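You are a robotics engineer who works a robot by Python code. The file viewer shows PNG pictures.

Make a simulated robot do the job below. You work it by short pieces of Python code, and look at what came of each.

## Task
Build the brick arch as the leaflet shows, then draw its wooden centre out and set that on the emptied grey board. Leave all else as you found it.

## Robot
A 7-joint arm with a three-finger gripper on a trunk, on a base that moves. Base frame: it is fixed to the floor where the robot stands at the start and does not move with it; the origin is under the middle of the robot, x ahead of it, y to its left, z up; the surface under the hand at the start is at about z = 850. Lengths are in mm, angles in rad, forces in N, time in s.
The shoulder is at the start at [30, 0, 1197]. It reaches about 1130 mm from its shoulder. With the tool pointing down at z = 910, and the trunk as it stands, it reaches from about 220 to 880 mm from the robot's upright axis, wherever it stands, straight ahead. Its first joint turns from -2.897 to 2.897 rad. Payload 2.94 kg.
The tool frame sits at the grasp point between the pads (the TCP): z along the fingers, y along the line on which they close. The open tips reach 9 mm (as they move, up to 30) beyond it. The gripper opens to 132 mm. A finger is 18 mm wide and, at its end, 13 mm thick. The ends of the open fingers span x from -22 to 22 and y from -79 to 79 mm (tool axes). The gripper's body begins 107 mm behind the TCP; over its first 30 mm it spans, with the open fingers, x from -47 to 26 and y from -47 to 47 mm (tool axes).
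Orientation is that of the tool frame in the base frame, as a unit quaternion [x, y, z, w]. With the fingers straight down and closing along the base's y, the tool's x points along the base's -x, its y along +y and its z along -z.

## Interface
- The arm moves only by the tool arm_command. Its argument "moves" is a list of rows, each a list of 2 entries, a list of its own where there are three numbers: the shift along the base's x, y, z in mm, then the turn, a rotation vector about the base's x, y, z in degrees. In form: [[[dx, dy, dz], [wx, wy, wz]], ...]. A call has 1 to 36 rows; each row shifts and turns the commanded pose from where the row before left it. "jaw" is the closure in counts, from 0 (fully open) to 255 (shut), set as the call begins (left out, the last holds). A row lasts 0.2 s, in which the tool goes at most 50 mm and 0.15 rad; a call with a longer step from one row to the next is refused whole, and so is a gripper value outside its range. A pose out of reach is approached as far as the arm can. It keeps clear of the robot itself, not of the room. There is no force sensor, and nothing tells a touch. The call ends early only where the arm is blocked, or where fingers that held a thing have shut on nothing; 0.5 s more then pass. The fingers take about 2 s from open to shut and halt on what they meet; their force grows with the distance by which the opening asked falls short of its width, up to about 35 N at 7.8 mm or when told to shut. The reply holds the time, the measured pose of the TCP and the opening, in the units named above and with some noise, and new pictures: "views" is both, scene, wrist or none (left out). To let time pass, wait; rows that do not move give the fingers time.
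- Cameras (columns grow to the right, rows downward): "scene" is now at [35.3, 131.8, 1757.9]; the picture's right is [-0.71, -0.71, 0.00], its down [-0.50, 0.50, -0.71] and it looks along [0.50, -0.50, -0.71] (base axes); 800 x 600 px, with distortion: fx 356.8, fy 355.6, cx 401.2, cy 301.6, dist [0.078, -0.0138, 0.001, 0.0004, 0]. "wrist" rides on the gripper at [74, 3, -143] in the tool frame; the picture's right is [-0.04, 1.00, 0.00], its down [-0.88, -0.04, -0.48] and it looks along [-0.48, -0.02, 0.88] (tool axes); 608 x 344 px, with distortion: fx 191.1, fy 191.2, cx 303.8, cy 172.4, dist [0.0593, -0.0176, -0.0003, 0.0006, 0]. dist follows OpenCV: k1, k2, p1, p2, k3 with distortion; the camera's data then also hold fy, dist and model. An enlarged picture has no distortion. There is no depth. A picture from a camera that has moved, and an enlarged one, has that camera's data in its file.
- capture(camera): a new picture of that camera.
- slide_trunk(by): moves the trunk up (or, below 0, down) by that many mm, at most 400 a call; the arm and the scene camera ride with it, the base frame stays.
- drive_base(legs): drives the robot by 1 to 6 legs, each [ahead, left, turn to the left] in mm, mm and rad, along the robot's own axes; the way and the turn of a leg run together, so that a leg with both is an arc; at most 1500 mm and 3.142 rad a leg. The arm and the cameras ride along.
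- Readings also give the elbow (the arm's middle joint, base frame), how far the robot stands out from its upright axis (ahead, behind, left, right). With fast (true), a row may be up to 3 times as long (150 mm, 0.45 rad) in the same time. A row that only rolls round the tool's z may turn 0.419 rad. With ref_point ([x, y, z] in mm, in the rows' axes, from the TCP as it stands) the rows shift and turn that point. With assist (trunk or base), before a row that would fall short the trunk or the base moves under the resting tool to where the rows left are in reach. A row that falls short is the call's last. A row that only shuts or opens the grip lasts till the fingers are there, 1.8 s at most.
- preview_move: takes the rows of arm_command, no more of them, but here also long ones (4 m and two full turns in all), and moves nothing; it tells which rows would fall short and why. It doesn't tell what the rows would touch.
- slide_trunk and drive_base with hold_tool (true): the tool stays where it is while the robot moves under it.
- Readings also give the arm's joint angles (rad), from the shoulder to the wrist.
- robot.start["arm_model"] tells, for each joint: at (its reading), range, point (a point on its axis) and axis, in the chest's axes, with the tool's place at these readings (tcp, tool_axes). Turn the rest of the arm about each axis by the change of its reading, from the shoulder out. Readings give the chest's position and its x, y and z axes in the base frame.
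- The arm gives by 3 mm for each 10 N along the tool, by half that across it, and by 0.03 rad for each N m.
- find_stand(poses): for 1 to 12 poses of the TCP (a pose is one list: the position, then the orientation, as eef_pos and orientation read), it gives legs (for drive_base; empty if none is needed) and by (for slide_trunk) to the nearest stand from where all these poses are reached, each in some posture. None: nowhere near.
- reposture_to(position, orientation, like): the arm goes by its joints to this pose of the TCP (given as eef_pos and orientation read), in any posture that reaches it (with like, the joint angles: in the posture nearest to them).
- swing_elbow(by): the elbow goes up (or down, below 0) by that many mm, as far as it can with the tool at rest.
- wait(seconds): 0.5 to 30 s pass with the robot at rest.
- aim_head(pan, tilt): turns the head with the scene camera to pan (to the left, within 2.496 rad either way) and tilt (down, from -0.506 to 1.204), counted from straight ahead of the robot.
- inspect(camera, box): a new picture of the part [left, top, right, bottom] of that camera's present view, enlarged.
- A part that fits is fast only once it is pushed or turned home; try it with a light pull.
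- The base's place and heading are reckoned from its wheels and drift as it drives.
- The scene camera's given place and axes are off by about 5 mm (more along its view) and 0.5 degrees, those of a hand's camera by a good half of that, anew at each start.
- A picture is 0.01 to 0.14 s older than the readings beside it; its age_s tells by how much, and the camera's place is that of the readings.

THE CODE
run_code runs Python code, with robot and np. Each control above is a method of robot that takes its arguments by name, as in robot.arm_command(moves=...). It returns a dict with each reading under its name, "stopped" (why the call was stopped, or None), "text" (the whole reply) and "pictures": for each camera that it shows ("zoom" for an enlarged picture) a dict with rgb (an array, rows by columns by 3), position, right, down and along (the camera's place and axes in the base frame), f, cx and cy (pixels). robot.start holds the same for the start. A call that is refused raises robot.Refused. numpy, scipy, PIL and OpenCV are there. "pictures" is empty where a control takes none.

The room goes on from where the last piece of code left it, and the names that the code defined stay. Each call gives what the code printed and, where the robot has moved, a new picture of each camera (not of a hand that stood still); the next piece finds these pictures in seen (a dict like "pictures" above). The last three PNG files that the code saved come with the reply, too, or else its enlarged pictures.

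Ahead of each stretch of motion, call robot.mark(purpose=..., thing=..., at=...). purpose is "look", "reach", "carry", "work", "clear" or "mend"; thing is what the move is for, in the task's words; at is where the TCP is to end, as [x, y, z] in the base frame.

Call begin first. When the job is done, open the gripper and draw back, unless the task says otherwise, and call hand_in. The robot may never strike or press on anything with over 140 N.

Request:
begin()

```text
The code runs in /workdir/runs/start0.
t: 0.0
eef_pos: [497.6, -24.3, 1126.6]
orientation: [0.0, 1.0, 0.0, -0.001]
width: 132.0
joint angles: [0.056, -0.012, 0.356, 1.885, 0.0, 0.909, -0.056]
elbow: [142.1, -6.6, 1614.6]
trunk travel left (down, up): [-261.0, 279.0]
robot x, y, heading: [3.0, 0.7, -0.004]
stands out: [551.0, 270.0, 270.0, 270.0]
chest position: [3.7, 2.0, 1196.4]
chest axes: [[1.0, 0.0, -0.0035], [0.0, 1.0, -0.0007], [0.0035, 0.0007, 1.0]]
head pan, tilt: [-0.789, 0.782]
at 0 s; pictures: scene, wrist
```

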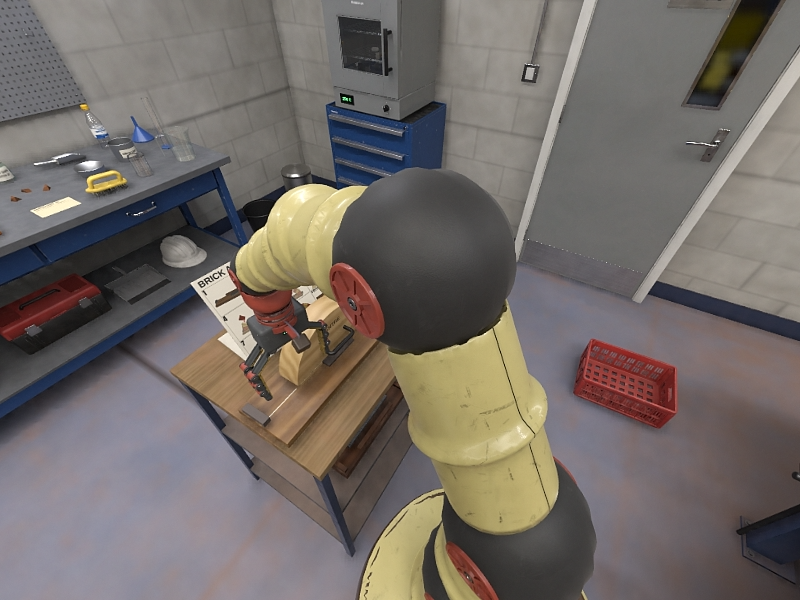

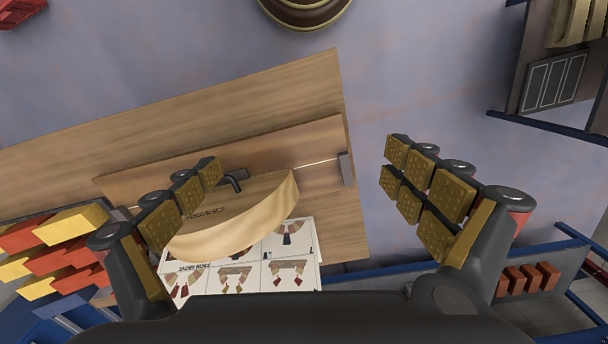

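```python
import json
print({k:(v if k not in('pictures',) else None) for k,v in robot.start.items()})
for k,p in robot.start['pictures'].items():
    print(k,{a:b for a,b in p.items() if a!='rgb'})
r=robot.inspect(camera='wrist',box=[140,190,340,310])
r=robot.inspect(camera='wrist',box=[0,120,304,320])
r=robot.inspect(camera='scene',box=[160,240,420,480])
```

```text
{'stopped': None, 'text': 't: 0.0\neef_pos: [497.6, -24.3, 1126.6]\norientation: [0.0, 1.0, 0.0, -0.001]\nwidth: 132.0\njoint angles: [0.056, -0.012, 0.356, 1.885, 0.0, 0.909, -0.056]\nelbow: [142.1, -6.6, 1614.6]\ntrunk travel left (down, up): [-261.0, 279.0]\nrobot x, y, heading: [3.0, 0.7, -0.004]\nstands out: [551.0, 270.0, 270.0, 270.0]\nchest position: [3.7, 2.0, 1196.4]\nchest axes: [[1.0, 0.0, -0.0035], [0.0, 1.0, -0.0007], [0.0035, 0.0007, 1.0]]\nhead pan, tilt: [-0.789, 0.782]', 't': 0.0, 'eef_pos': [497.6, -24.3, 1126.6], 'orientation': [0.0, 1.0, 0.0, -0.001], 'width': 132.0, 'joint angles': [0.056, -0.012, 0.356, 1.885, 0.0, 0.909, -0.056], 'elbow': [142.1, -6.6, 1614.6], 'trunk travel left (down, up)': [-261.0, 279.0], 'robot x, y, heading': [3.0, 0.7, -0.004], 'stands out': [551.0, 270.0, 270.0, 270.0], 'chest position': [3.7, 2.0, 1196.4], 'chest axes': [[1.0, 0.0, -0.0035], [0.0, 1.0, -0.0007], [0.0035, 0.0007, 1.0]], 'head pan, tilt': [-0.789, 0.782], 'pictures': None, 'arm_model': {'at': [0.05585, -0.01204, 0.35657, 1.88513, 0.00017, 0.90949, -0.05585], 'range': [[-2.86234, 2.86234], [-1.46608, 2.05949], [-0.45379, 1.65806], [0.03491, 2.56563], [-2.86234, 2.86234], [-2.00713, 2.00713], [-3.00197, 3.00197]], 'point': [[26.5, -0.8, -176.8], [25.8, -0.9, 1.2], [22.4, -0.9, 224.7], [136.2, -7.5, 421.5], [266.0, -14.7, 374.0], [488.2, -26.9, 202.9], [488.7, -26.9, 132.9]], 'axis': [[0.0035, 0.0007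, -1.0], [0.0558, 0.9984, 0.0009], [0.0558, 0.9984, 0.0009], [0.0558, 0.9984, 0.0009], [0.7916, -0.0436, -0.6095], [0.0558, 0.9984, 0.0011], [0.006, 0.0007, -1.0]], 'slides': [False, False, False, False, False, False, False], 'tcp': [489.8, -26.7, -65.1], 'tool_axes': [[-1.0, 0.0, -0.006], [0.0, 1.0, 0.0007], [0.006, 0.0007, -1.0]]}}
scene {'position': array([  35.3,  131.8, 1757.9]), 'right': array([-0.709 , -0.7052,  0.003 ]), 'down': array([-0.4998,  0.4995, -0.7076]), 'along': array([ 0.4975, -0.5032, -0.7066]), 'f': 356.8, 'cx': 401.2, 'cy': 301.6, 'fy': 355.6, 'dist': array([ 0.078 , -0.0138,  0.001 ,  0.0004,  0.    ]), 'model': 'radial', 'age_s': 0.02}
wrist {'position': array([ 426.1,  -22.1, 1268.8]), 'right': array([ 4.330e-02,  9.991e-01, -2.000e-04]), 'down': array([ 0.8792, -0.0381,  0.4749]), 'along': array([ 0.4744, -0.0208, -0.88  ]), 'f': 191.1, 'cx': 303.8, 'cy': 172.4, 'fy': 191.2, 'dist': array([ 0.0593, -0.0176, -0.0003,  0.0006,  0.    ]), 'model': 'radial', 'age_s': 0.025}
at 0 s; pictures: 002_zoom.png, 003_zoom.png, 004_zoom.png
```

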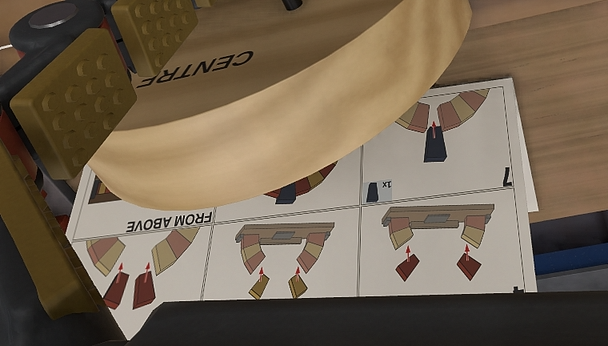

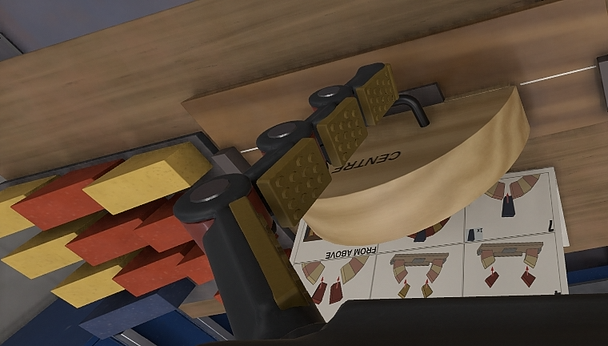

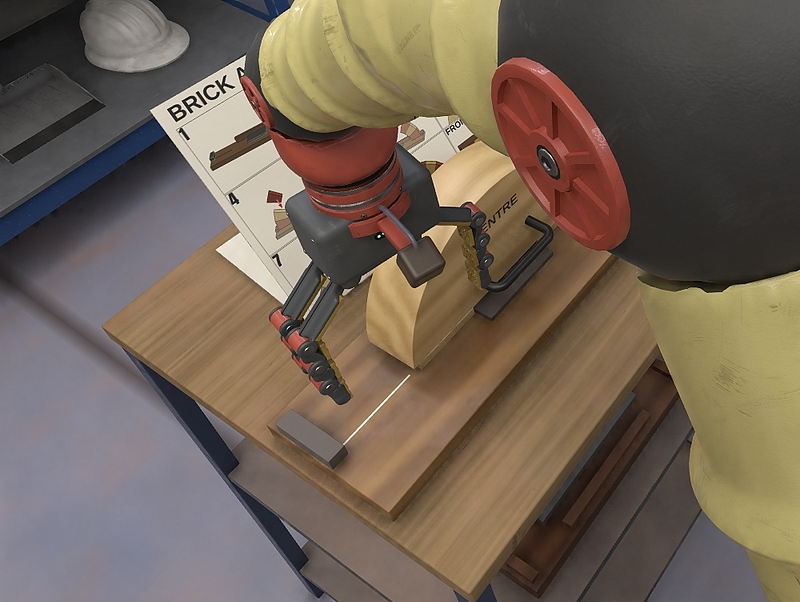

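```python
import cv2
from PIL import Image, ImageDraw
from scipy.spatial.transform import Rotation as R
def cam(p): return {k:v for k,v in p.items() if k!='rgb'}
def ray(p,u,v):
    fy=p.get('fy',p['f'])
    K=np.array([[p['f'],0,p['cx']],[0,fy,p['cy']],[0,0,1.]])
    if p.get('dist') is not None:
        x,y=cv2.undistortPointsIter(np.array([[[u,v]]],float),K,np.array(p['dist'],float),None,None,(3,100,1e-9))[0,0]
    else: x,y=(u-p['cx'])/p['f'],(v-p['cy'])/fy
    d=np.array(p['along'])+x*np.array(p['right'])+y*np.array(p['down'])
    return np.array(p['position'],float),d/np.linalg.norm(d)
def onz(p,u,v,z):
    o,d=ray(p,u,v); return o+d*(z-o[2])/d[2]
def onplane(p,u,v,P,n):
    o,d=ray(p,u,v); return o+d*np.dot(np.array(P)-o,n)/np.dot(d,n)
def proj(p,X):
    X=np.atleast_2d(np.array(X,float))-p['position']
    c=np.stack([X@p['right'],X@p['down'],X@p['along']],1)
    fy=p.get('fy',p['f'])
    K=np.array([[p['f'],0,p['cx']],[0,fy,p['cy']],[0,0,1.]])
    dist=np.array(p['dist'],float) if p.get('dist') is not None else np.zeros(5)
    return cv2.projectPoints(c,np.zeros(3),np.zeros(3),K,dist)[0][:,0]
def tri(obs):
    A=np.zeros((3,3));b=np.zeros(3);rs=[]
    for p,u,v in obs:
        o,d=ray(p,u,v);M=np.eye(3)-np.outer(d,d);A+=M;b+=M@o;rs.append((o,M))
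    X=np.linalg.solve(A,b)
    return X,[round(float(np.linalg.norm(M@(X-o))),1) for o,M in rs]
def save(p,name,scale=1):
    im=Image.fromarray(np.asarray(p['rgb']).astype(np.uint8))
    if scale!=1: im=im.resize((int(im.width*scale),int(im.height*scale)),Image.LANCZOS)
    im.save(name)
np.set_printoptions(precision=1,suppress=True)
S0=robot.start['pictures']['scene'];W0=robot.start['pictures']['wrist']
print(tri([(S0,171,372),(W0,369,257)]),tri([(S0,320,476),(W0,335,47)]))
print('board near-left',tri([(S0,288,444),(W0,341,113)]))
for n,(u,v) in dict(tl=(369,257),nl=(335,47),nr=(0,150),bl=(341,113),br=(92,179),brick=(70,225),blue=(55,305),ab=(346,168)).items():
    print(n,onz(W0,u,v,850))
print(r['pictures'].keys(),cam(r['pictures']['zoom']))
```

```text
(array([955.3, 164.6, 850.4]), [8.7, 8.7]) (array([397.3,  37.6, 844.4]), [1.5, 1.5])
board near-left (array([510.9,  51.6, 859.3]), [0.5, 0.5])
tl [968.3 163.1 850. ]
nl [397.   35.5 850. ]
nr [ 565.2 -715.5  850. ]
bl [512.5  52.9 850. ]
br [ 648.  -547.6  850. ]
brick [ 789.6 -687.2  850. ]
blue [1170.4 -979.   850. ]
ab [644.1  71.9 850. ]
dict_keys(['zoom']) {'position': array([  35.3,  131.8, 1757.9]), 'right': array([-0.7, -0.7,  0. ]), 'down': array([-0.5,  0.5, -0.7]), 'along': array([ 0.5, -0.5, -0.7]), 'f': 905.0, 'cx': 672.6, 'cy': 156.3, 'age_s': 0.02}
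at 0 s; pictures: none, as the robot has not moved
```

```python
for uv in [(575,390),(590,340),(675,368),(665,425),(745,540),(352,555),(258,478)]:
    print(uv,onz(S0,*uv,0),onz(S0,*uv,130))
z1=robot.inspect(camera='wrist',box=[0,180,150,330])['pictures']['zoom']
z2=robot.inspect(camera='wrist',box=[190,130,370,260])['pictures']['zoom']
z3=robot.inspect(camera='scene',box=[235,300,385,440])['pictures']['zoom']
```

```text
(575, 390) [  112. -1307.     0.] [  106.3 -1200.6   130. ]
(590, 340) [  210.1 -1707.6     0. ] [  197.2 -1571.6   130. ]
(675, 368) [ -206.4 -1843.1    -0. ] [ -188.5 -1697.1   130. ]
(665, 425) [ -283.6 -1434.2    -0. ] [ -260.1 -1318.4   130. ]
(745, 540) [ -653.9 -1134.      0. ] [ -602.9 -1040.4   130. ]
(352, 555) [401.4  34.7   0. ] [374.3  41.8 130. ]
(258, 478) [929.4 153.2   0. ] [863.2 151.6 130. ]
at 0 s; pictures: 005_zoom.png, 006_zoom.png, 007_zoom.png
```

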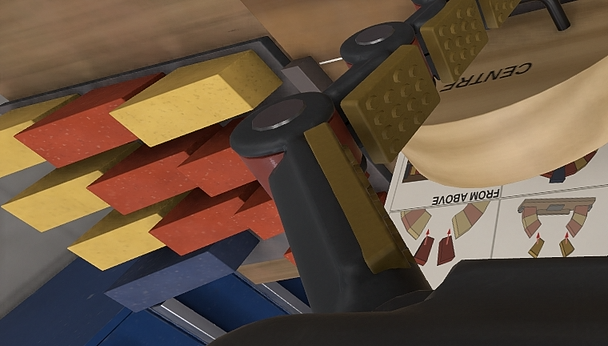

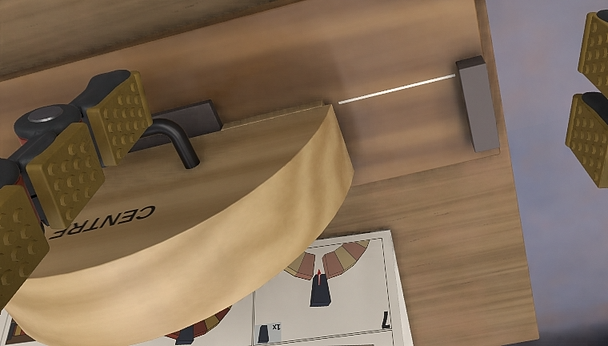

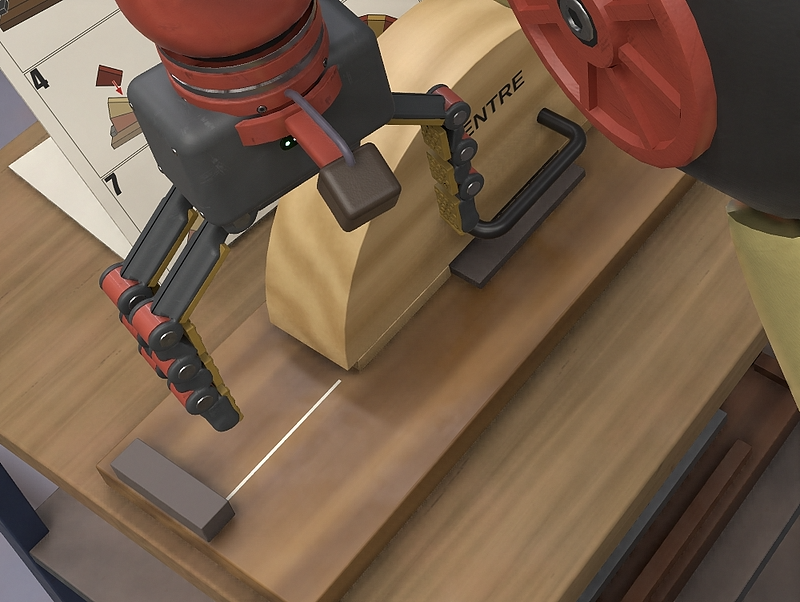

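```python
th=0.22
ea=np.array([np.cos(th),np.sin(th),0]);eb=np.array([-np.sin(th),np.cos(th),0])
def ab(X): return np.array([X@ea,X@eb,X[2]])
for n,o in dict(cl=[(z3,350,368),(z2,333,104)],wl1=[(z3,340,381),(z2,339,102)],wl0=[(z3,228,498),(z2,455,75)],h=[(z3,470,230),(z2,192,164)],ab1=[(z3,140,438),(z2,474,151)],ab2=[(z3,233,503),(z2,463,67)],ab3=[(z3,205,533),(z2,485,63)]).items():
    X,e=tri(o);print(n,X,ab(X),e)
for uv in [(110,114),(140,142),(252,103),(220,76),(103,294),(130,311),(2,207),(283,70)]:
    print(uv,[ab(onz(z1,*uv,z)) for z in (860,920,950)])
print(ab(onz(W0,92,179,865)),ab(onz(W0,341,113,865)))
```

```text
cl [640.1 -61.6 851.4] [ 611.2 -199.8  851.4] [0.1, 0.1]
wl1 [651.4 -57.  827.3] [ 623.3 -197.8  827.3] [1.2, 1.2]
wl0 [611.4  46.9 858.8] [606.9 -87.6 858.8] [1.2, 1.2]
h [ 678.6 -190.3  865.3] [ 620.7 -333.8  865.3] [11.4, 11.4]
ab1 [682.4  65.6 869. ] [680.3 -84.9 869. ] [2.5, 2.5]
ab2 [594.   49.  879.8] [590.4 -81.8 879.8] [2.3, 2.3]
ab3 [597.   70.  866.6] [597.9 -62.  866.6] [2.1, 2.1]
(110, 114) [array([ 607.5, -947.2,  860. ]), array([ 578.6, -825. ,  920. ]), array([ 564.2, -763.9,  950. ])]
(140, 142) [array([ 656.8, -953.1,  860. ]), array([ 620.7, -830. ,  920. ]), array([ 602.7, -768.5,  950. ])]
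(252, 103) [array([ 638.2, -762.9,  860. ]), array([ 604.9, -667.7,  920. ]), array([ 588.2, -620.1,  950. ])]
(220, 76) [array([ 592.9, -768. ,  860. ]), array([ 566.2, -672.1,  920. ]), array([ 552.9, -624.2,  950. ])]
(103, 294) [array([  931.3, -1321.4,   860. ]), array([  854.9, -1144.3,   920. ]), array([  816.8, -1055.7,   950. ])]
(130, 311) [array([  986.6, -1324.3,   860. ]), array([  902.1, -1146.7,   920. ]), array([  859.9, -1057.9,   950. ])]
(2, 207) [array([  711.3, -1257.6,   860. ]), array([  667.3, -1089.8,   920. ]), array([  645.2, -1005.9,   950. ])]
(283, 70) [array([ 604.6, -689.8,  860. ]), array([ 576.2, -605.4,  920. ]), array([ 562. , -563.2,  950. ])]
[ 509.2 -655.8  865. ] [508.1 -62.2 865. ]
at 0 s; pictures: none, as the robot has not moved
```

```python
robot.mark(purpose='look',thing='leaflet and bricks',at=[680,-505,1127])
r=robot.drive_base(legs=[[120,-610,0.224]])
print(r['text'])
r=robot.aim_head(pan=0.12,tilt=0.9)
print(r['text'])
```

```text
t: 3.6
eef_pos: [676.1, -497.9, 1127.1]
orientation: [-0.115, 0.993, -0.001, 0.0]
width: 132.0
joint angles: [0.056, -0.012, 0.356, 1.885, 0.0, 0.911, -0.056]
elbow: [322.5, -562.0, 1617.3]
trunk travel left (down, up): [-261.0, 279.0]
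robot x, y, heading: [187.0, -590.8, 0.23]
stands out: [551.0, 272.0, 270.0, 270.0]
chest position: [189.0, -585.4, 1195.4]
chest axes: [[0.9735, 0.2288, -0.0034], [-0.2288, 0.9735, -0.0015], [0.003, 0.0023, 1.0]]
head pan, tilt: [-0.789, 0.782]
t: 5.2
eef_pos: [674.0, -498.8, 1126.8]
orientation: [-0.115, 0.993, -0.001, 0.0]
width: 132.0
joint angles: [0.056, -0.01, 0.356, 1.885, -0.002, 0.909, -0.056]
elbow: [325.0, -561.1, 1617.6]
trunk travel left (down, up): [-261.0, 279.0]
robot x, y, heading: [186.9, -590.6, 0.23]
stands out: [551.0, 272.0, 283.0, 270.0]
chest position: [189.6, -586.6, 1196.4]
chest axes: [[0.9735, 0.2288, -0.0035], [-0.2288, 0.9735, -0.0008], [0.0032, 0.0016, 1.0]]
head pan, tilt: [0.12, 0.902]
at 5 s; pictures: scene, wrist
```

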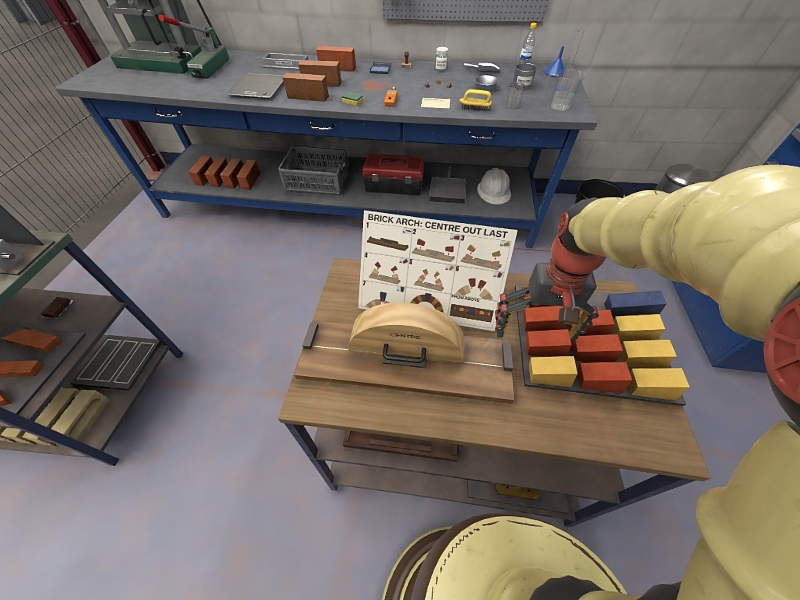

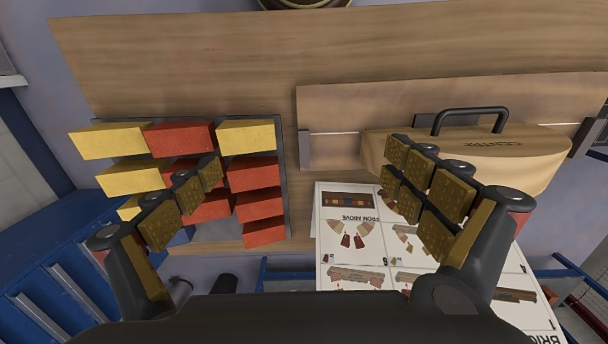

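```python
S1=seen['scene'];W1=seen['wrist']
print(cam(S1));print(cam(W1))
L1=robot.inspect(camera='scene',box=[352,205,524,334])['pictures']['zoom']
L2=robot.inspect(camera='scene',box=[355,215,455,290])['pictures']['zoom']
L3=robot.inspect(camera='scene',box=[410,250,520,332])['pictures']['zoom']
save(L1,'a.png',1.6);save(L2,'b.png',1.3);save(L3,'c.png',1.3)
```

```text
{'position': array([ 191. , -380.4, 1748.2]), 'right': array([ 0.3, -0.9,  0. ]), 'down': array([-0.7, -0.3, -0.6]), 'along': array([ 0.6,  0.2, -0.8]), 'f': 356.8, 'cx': 401.2, 'cy': 301.6, 'fy': 355.6, 'dist': array([ 0.1, -0. ,  0. ,  0. ,  0. ]), 'model': 'radial', 'age_s': 0.035}
{'position': array([ 604.3, -511.6, 1270.7]), 'right': array([-0.2,  1. , -0. ]), 'down': array([0.9, 0.2, 0.5]), 'along': array([ 0.5,  0.1, -0.9]), 'f': 191.1, 'cx': 303.8, 'cy': 172.4, 'fy': 191.2, 'dist': array([ 0.1, -0. , -0. ,  0. ,  0. ]), 'model': 'radial', 'age_s': 0.041}
at 5 s; pictures: a.png, b.png, c.png
```

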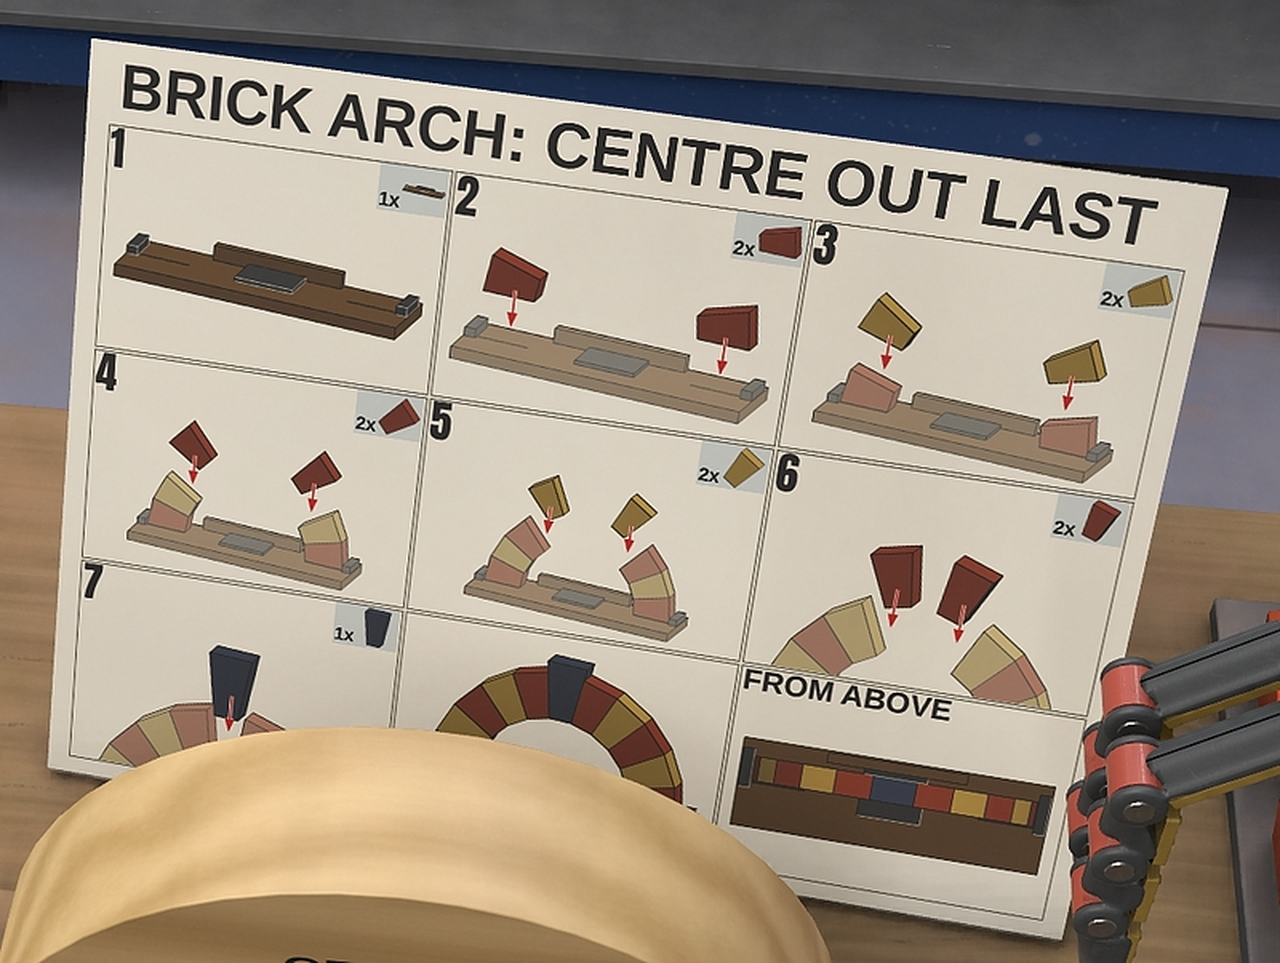

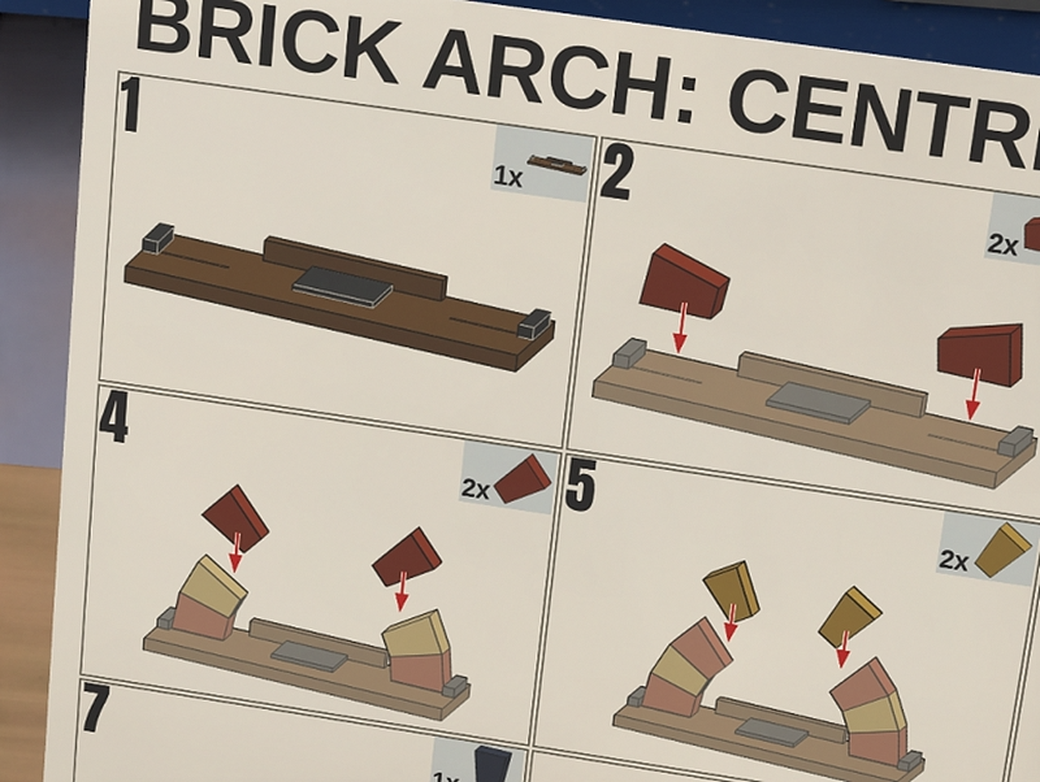

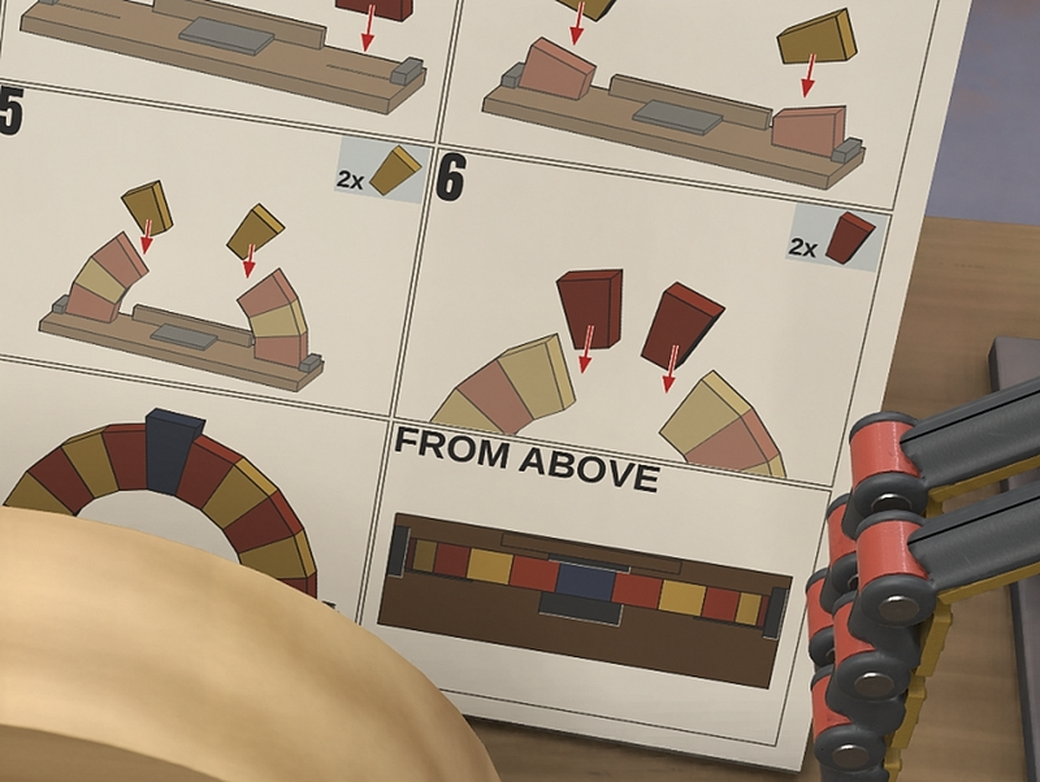

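```python
B1=robot.inspect(camera='scene',box=[510,275,700,417])['pictures']['zoom']
B2=robot.inspect(camera='wrist',box=[55,105,305,260])['pictures']['zoom']
C1=robot.inspect(camera='scene',box=[288,260,528,420])['pictures']['zoom']
save(B1,'a.png',1.5);save(B2,'b.png',2);save(C1,'c.png',1.5)
print(B1['rgb'].shape,B2['rgb'].shape,C1['rgb'].shape)
```

```text
(602, 800, 3) (346, 608, 3) (602, 800, 3)
at 5 s; pictures: a.png, b.png, c.png
```

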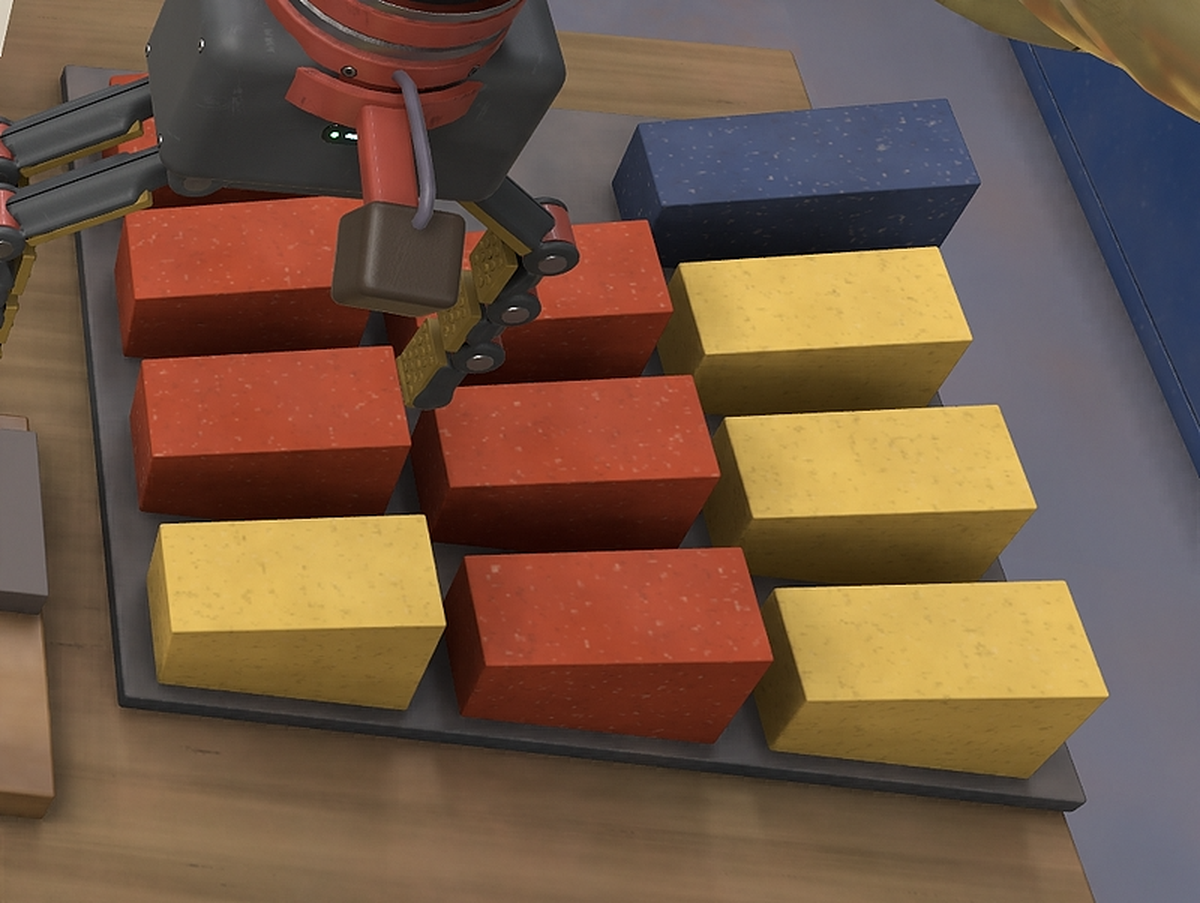

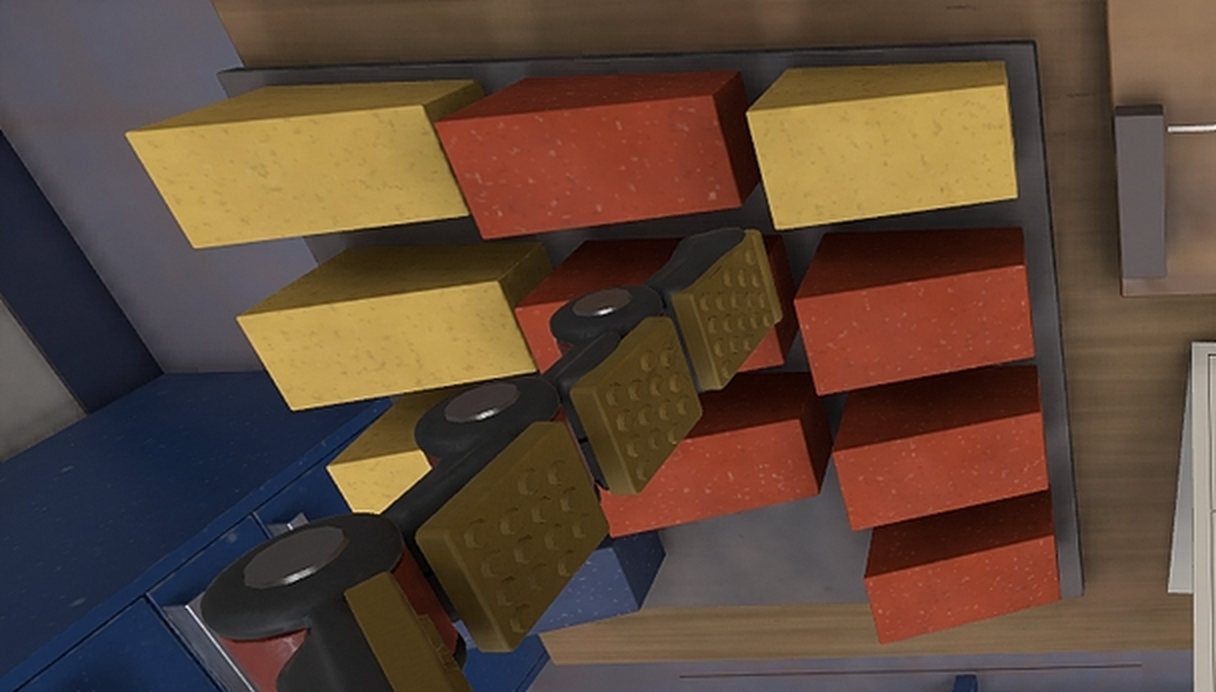

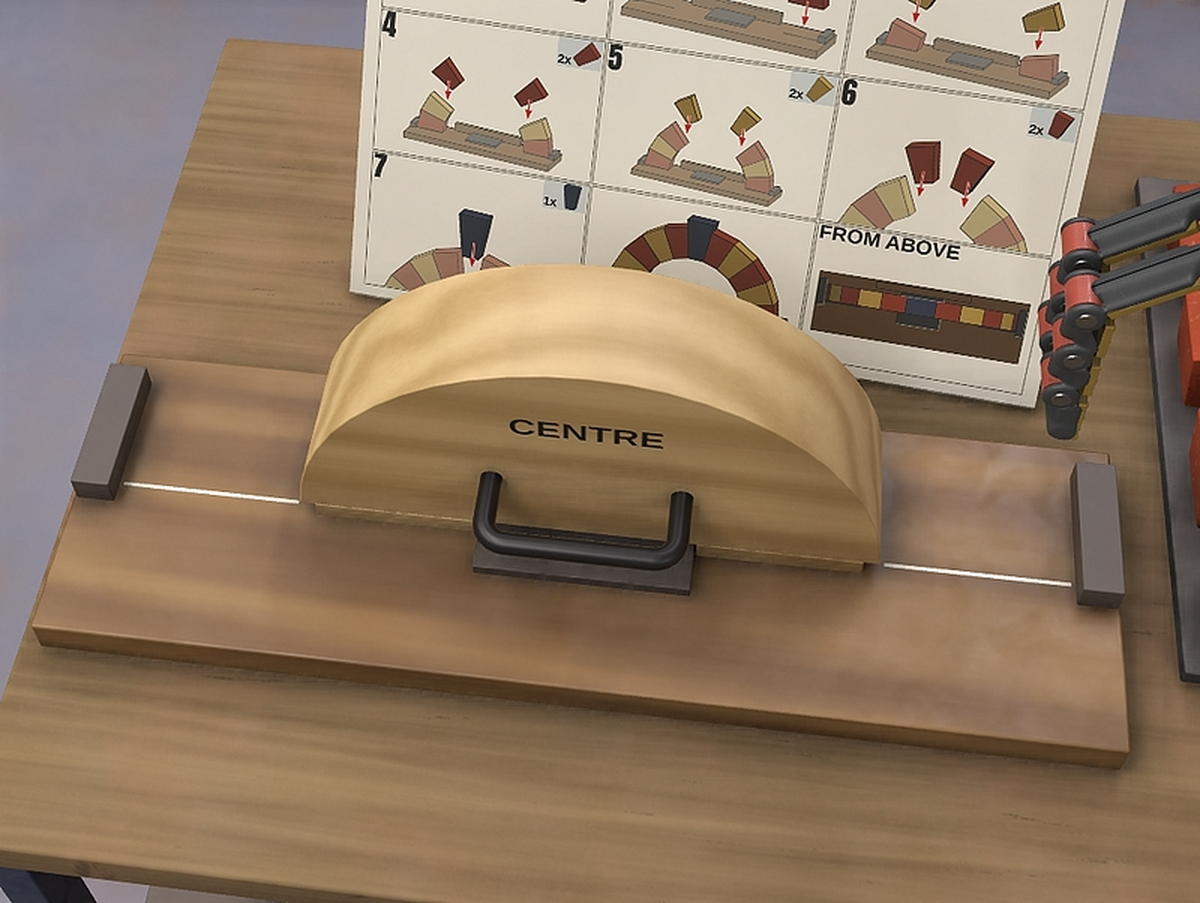

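```python
np.set_printoptions(precision=2,suppress=True)
th=0.23
ea=np.array([np.cos(th),np.sin(th),0]);eb=np.array([-np.sin(th),np.cos(th),0])
def T(n,s,w,ps=B1,pw=B2,ks=1.5,kw=2):
    X,e=tri([(ps,(s[0]+.5)/ks-.5,(s[1]+.5)/ks-.5),(pw,(w[0]+.5)/kw-.5,(w[1]+.5)/kw-.5)]);print(n,ab(X),e);return X
T('Y00 thin top front',(172,632),(1007,84));T('Y00 thin top back',(161,524),(1017,197))
T('Y00 thick top front',(445,625),(748,110));T('Y00 thick top back',(425,515),(778,230))
T('Y00 thin bot front',(158,682),(1004,62));T('Y00 thick bot front',(406,709),(790,69))
T('R01 thin top front',(487,666),(712,95));T('R01 thin top back',(466,556),(743,206))
T('R01 thick top front',(773,660),(436,121));T('R01 thick top back',(741,547),(484,239))
T('Y02 thin top front',(806,700),(420,105));T('Y02 thick top front',(1109,696),(126,132));T('Y02 thick top back',(1064,581),(194,247))
T('Y02 thin bot front',(770,749),(476,81));T('Y02 thick bot front',(1029,777),(263,87))
T('R10 thin top front',(152,455),(1024,263));T('R10 thick top front',(410,444),(795,298));T('R10 thick top back',(392,346),(819,394));T('R10 thin top back',(143,360),(1033,358))
T('R20 thin top front',(134,299),(1040,406));T('R20 thin top back',(126,212),(1048,487))
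T('board fl top',(122,697),(1033,43));T('board fr top',(1085,801),(218,73));T('board bl top',(66,66),(1083,596))
C2=robot.inspect(camera='wrist',box=[285,60,608,245])['pictures']['zoom']
C3=robot.inspect(camera='wrist',box=[285,100,445,190])['pictures']['zoom']
C4=robot.inspect(camera='scene',box=[395,305,528,405])['pictures']['zoom']
save(C2,'a.png',2);save(C3,'b.png',2);save(C4,'c.png',1.5)
```

```text
Y00 thin top front [ 560.75 -697.25  906.23] [0.4, 0.4]
Y00 thin top back [ 614.01 -699.69  900.44] [0.4, 0.4]
Y00 thick top front [ 557.44 -791.56  942.06] [1.3, 1.3]
Y00 thick top back [ 610.79 -795.48  935.03] [1.4, 1.4]
Y00 thin bot front [ 561.81 -704.95  859.94] [0.7, 0.7]
Y00 thick bot front [ 559.12 -803.81  866.04] [0.9, 0.9]
R01 thin top front [ 558.18 -819.09  912.18] [1.5, 1.5]
R01 thin top back [ 608.7  -820.32  910.38] [1.3, 1.3]
R01 thick top front [ 554.56 -909.67  948.08] [1.1, 1.1]
R01 thick top back [ 602.3  -908.62  950.67] [1.6, 1.6]
Y02 thin top front [ 554.06 -934.95  921.75] [1.8, 1.8]
Y02 thick top front [  553.38 -1029.62   949.82] [0.8, 0.8]
Y02 thick top back [  600.42 -1027.27   952.56] [1.0, 1.0]
Y02 thin bot front [ 555.28 -943.8   875.8 ] [2.0, 2.0]
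Y02 thick bot front [  553.32 -1040.47   879.22] [1.2, 1.2]
R10 thin top front [ 649.34 -700.4   897.42] [0.8, 0.8]
R10 thick top front [ 639.21 -791.7   942.94] [1.8, 1.8]
R10 thick top back [ 694.53 -796.43  934.1 ] [1.9, 1.9]
R10 thin top back [ 709.48 -704.77  884.4 ] [1.0, 1.0]
R20 thin top front [ 739.71 -703.24  887.11] [0.2, 0.2]
R20 thin top back [ 786.03 -702.08  895.59] [2.0, 2.0]
board fl top [ 554.43 -690.54  856.96] [1.0, 1.0]
board fr top [  547.04 -1061.49   875.83] [1.0, 1.0]
board bl top [ 901.7  -691.68  866.1 ] [3.2, 3.2]
at 5 s; pictures: a.png, b.png, c.png
```

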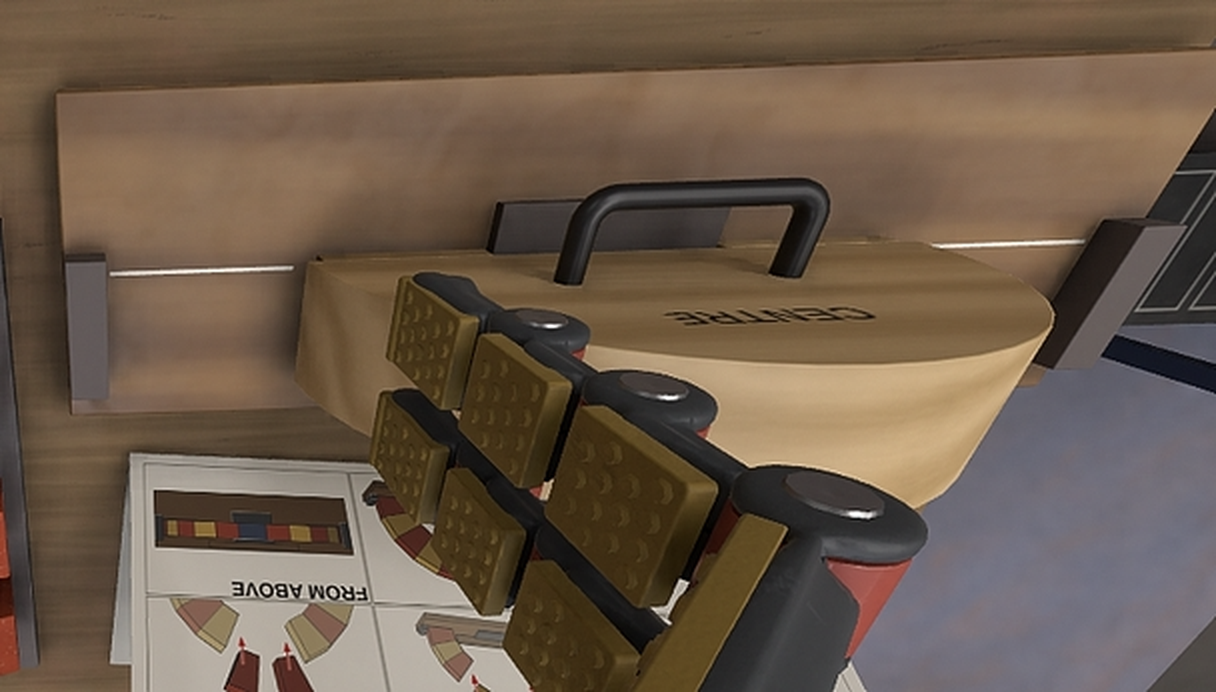

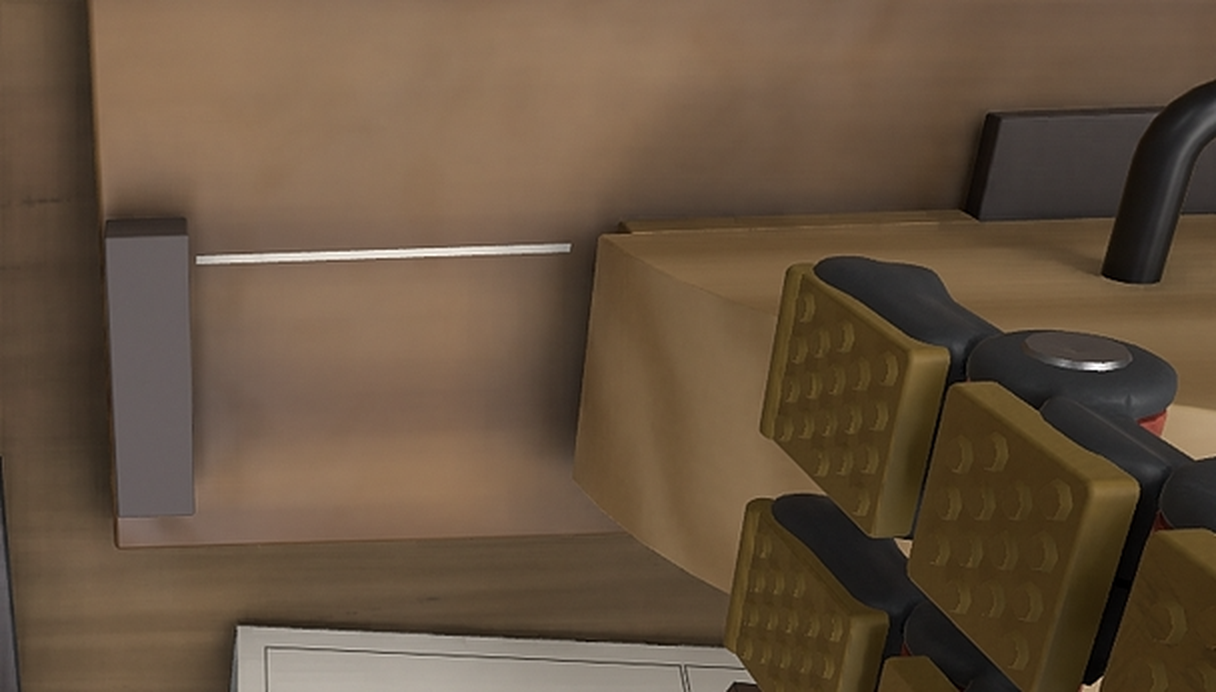

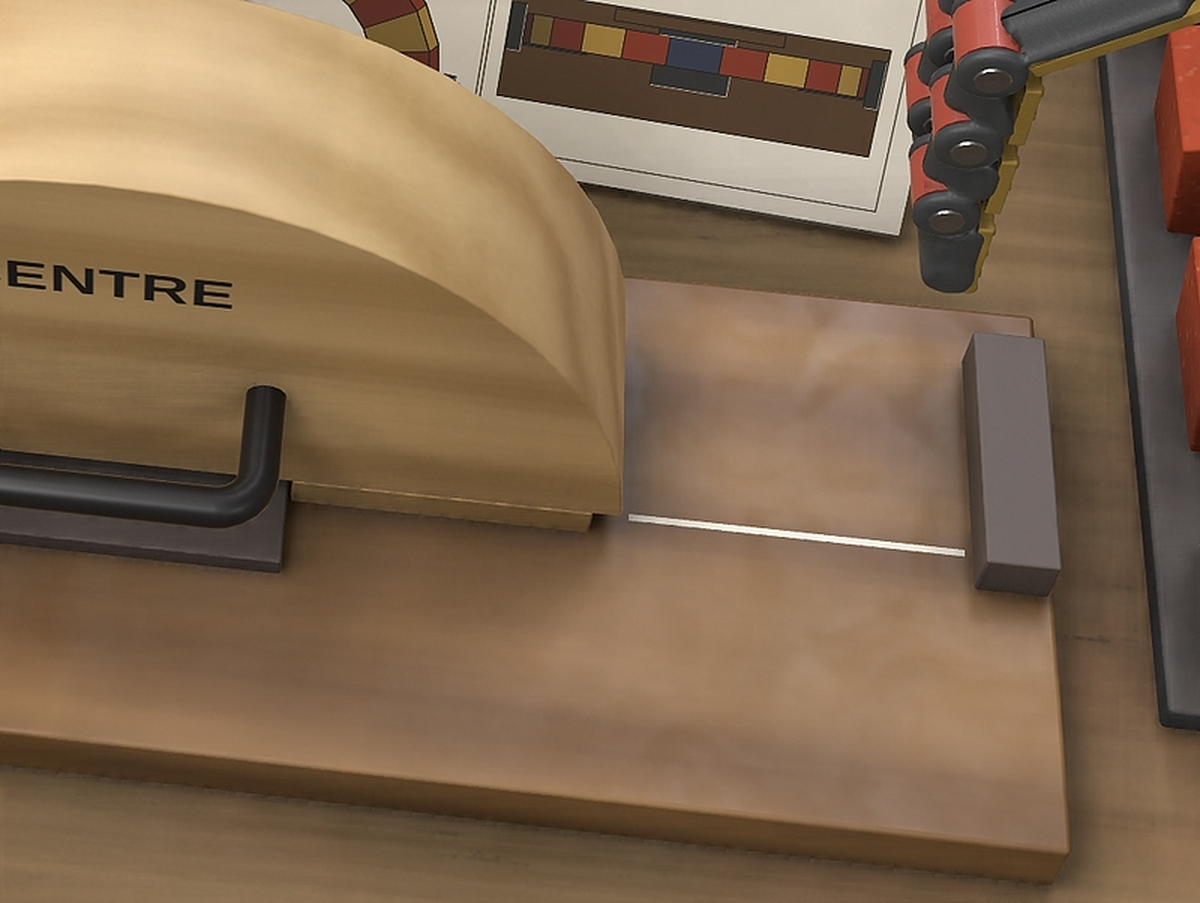

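```python
np.set_printoptions(precision=4,suppress=True)
for i in range(6):
    r=robot.capture(camera='wrist');p=r['pictures']['wrist']
    print({k:v for k,v in r.items() if k in('t','eef_pos','orientation','width')},p['position'],p['along'],p['right'])
for p in (B2,C2,C3,B1,C1,C4,L1): print(p['position'],p['along'],p['right'],p['f'],p['cx'],p['cy'])
print(r['text'])
np.set_printoptions(precision=2,suppress=True)
```

```text
{} [ 604.3 -511.6 1270.7] [ 0.4656  0.0851 -0.8809] [-0.1858  0.9825 -0.0033]
{} [ 604.3 -511.6 1270.7] [ 0.4656  0.0851 -0.8809] [-0.1858  0.9825 -0.0033]
{} [ 604.3 -511.6 1270.7] [ 0.4656  0.0851 -0.8809] [-0.1858  0.9825 -0.0033]
{} [ 604.3 -511.6 1270.7] [ 0.4656  0.0851 -0.8809] [-0.1858  0.9825 -0.0033]
{} [ 604.3 -511.6 1270.7] [ 0.4656  0.0851 -0.8809] [-0.1858  0.9825 -0.0033]
{} [ 604.3 -511.6 1270.7] [ 0.4656  0.0851 -0.8809] [-0.1858  0.9825 -0.0033]
[ 604.3 -511.6 1270.7] [ 0.4656  0.0851 -0.8809] [-0.1858  0.9825 -0.0033] 430.5 570.1 150.5
[ 604.3 -511.6 1270.7] [ 0.4656  0.0851 -0.8809] [-0.1858  0.9825 -0.0033] 362.4 43.3 209.1
[ 604.3 -511.6 1270.7] [ 0.4656  0.0851 -0.8809] [-0.1858  0.9825 -0.0033] 739.9 74.2 277.5
[ 191.  -380.4 1748.2] [ 0.5799  0.2119 -0.7866] [ 0.3436 -0.9391  0.0004] 1527.6 -441.2 113.4
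[ 191.  -380.4 1748.2] [ 0.5799  0.2119 -0.7866] [ 0.3436 -0.9391  0.0004] 1200.7 377.8 172.9
[ 191.  -380.4 1748.2] [ 0.5799  0.2119 -0.7866] [ 0.3436 -0.9391  0.0004] 2154.9 39.4 -20.3
[ 191.  -380.4 1748.2] [ 0.5799  0.2119 -0.7866] [ 0.3436 -0.9391  0.0004] 1666.9 230.6 450.0
taken
at 5 s; pictures: none, as the robot has not moved
```

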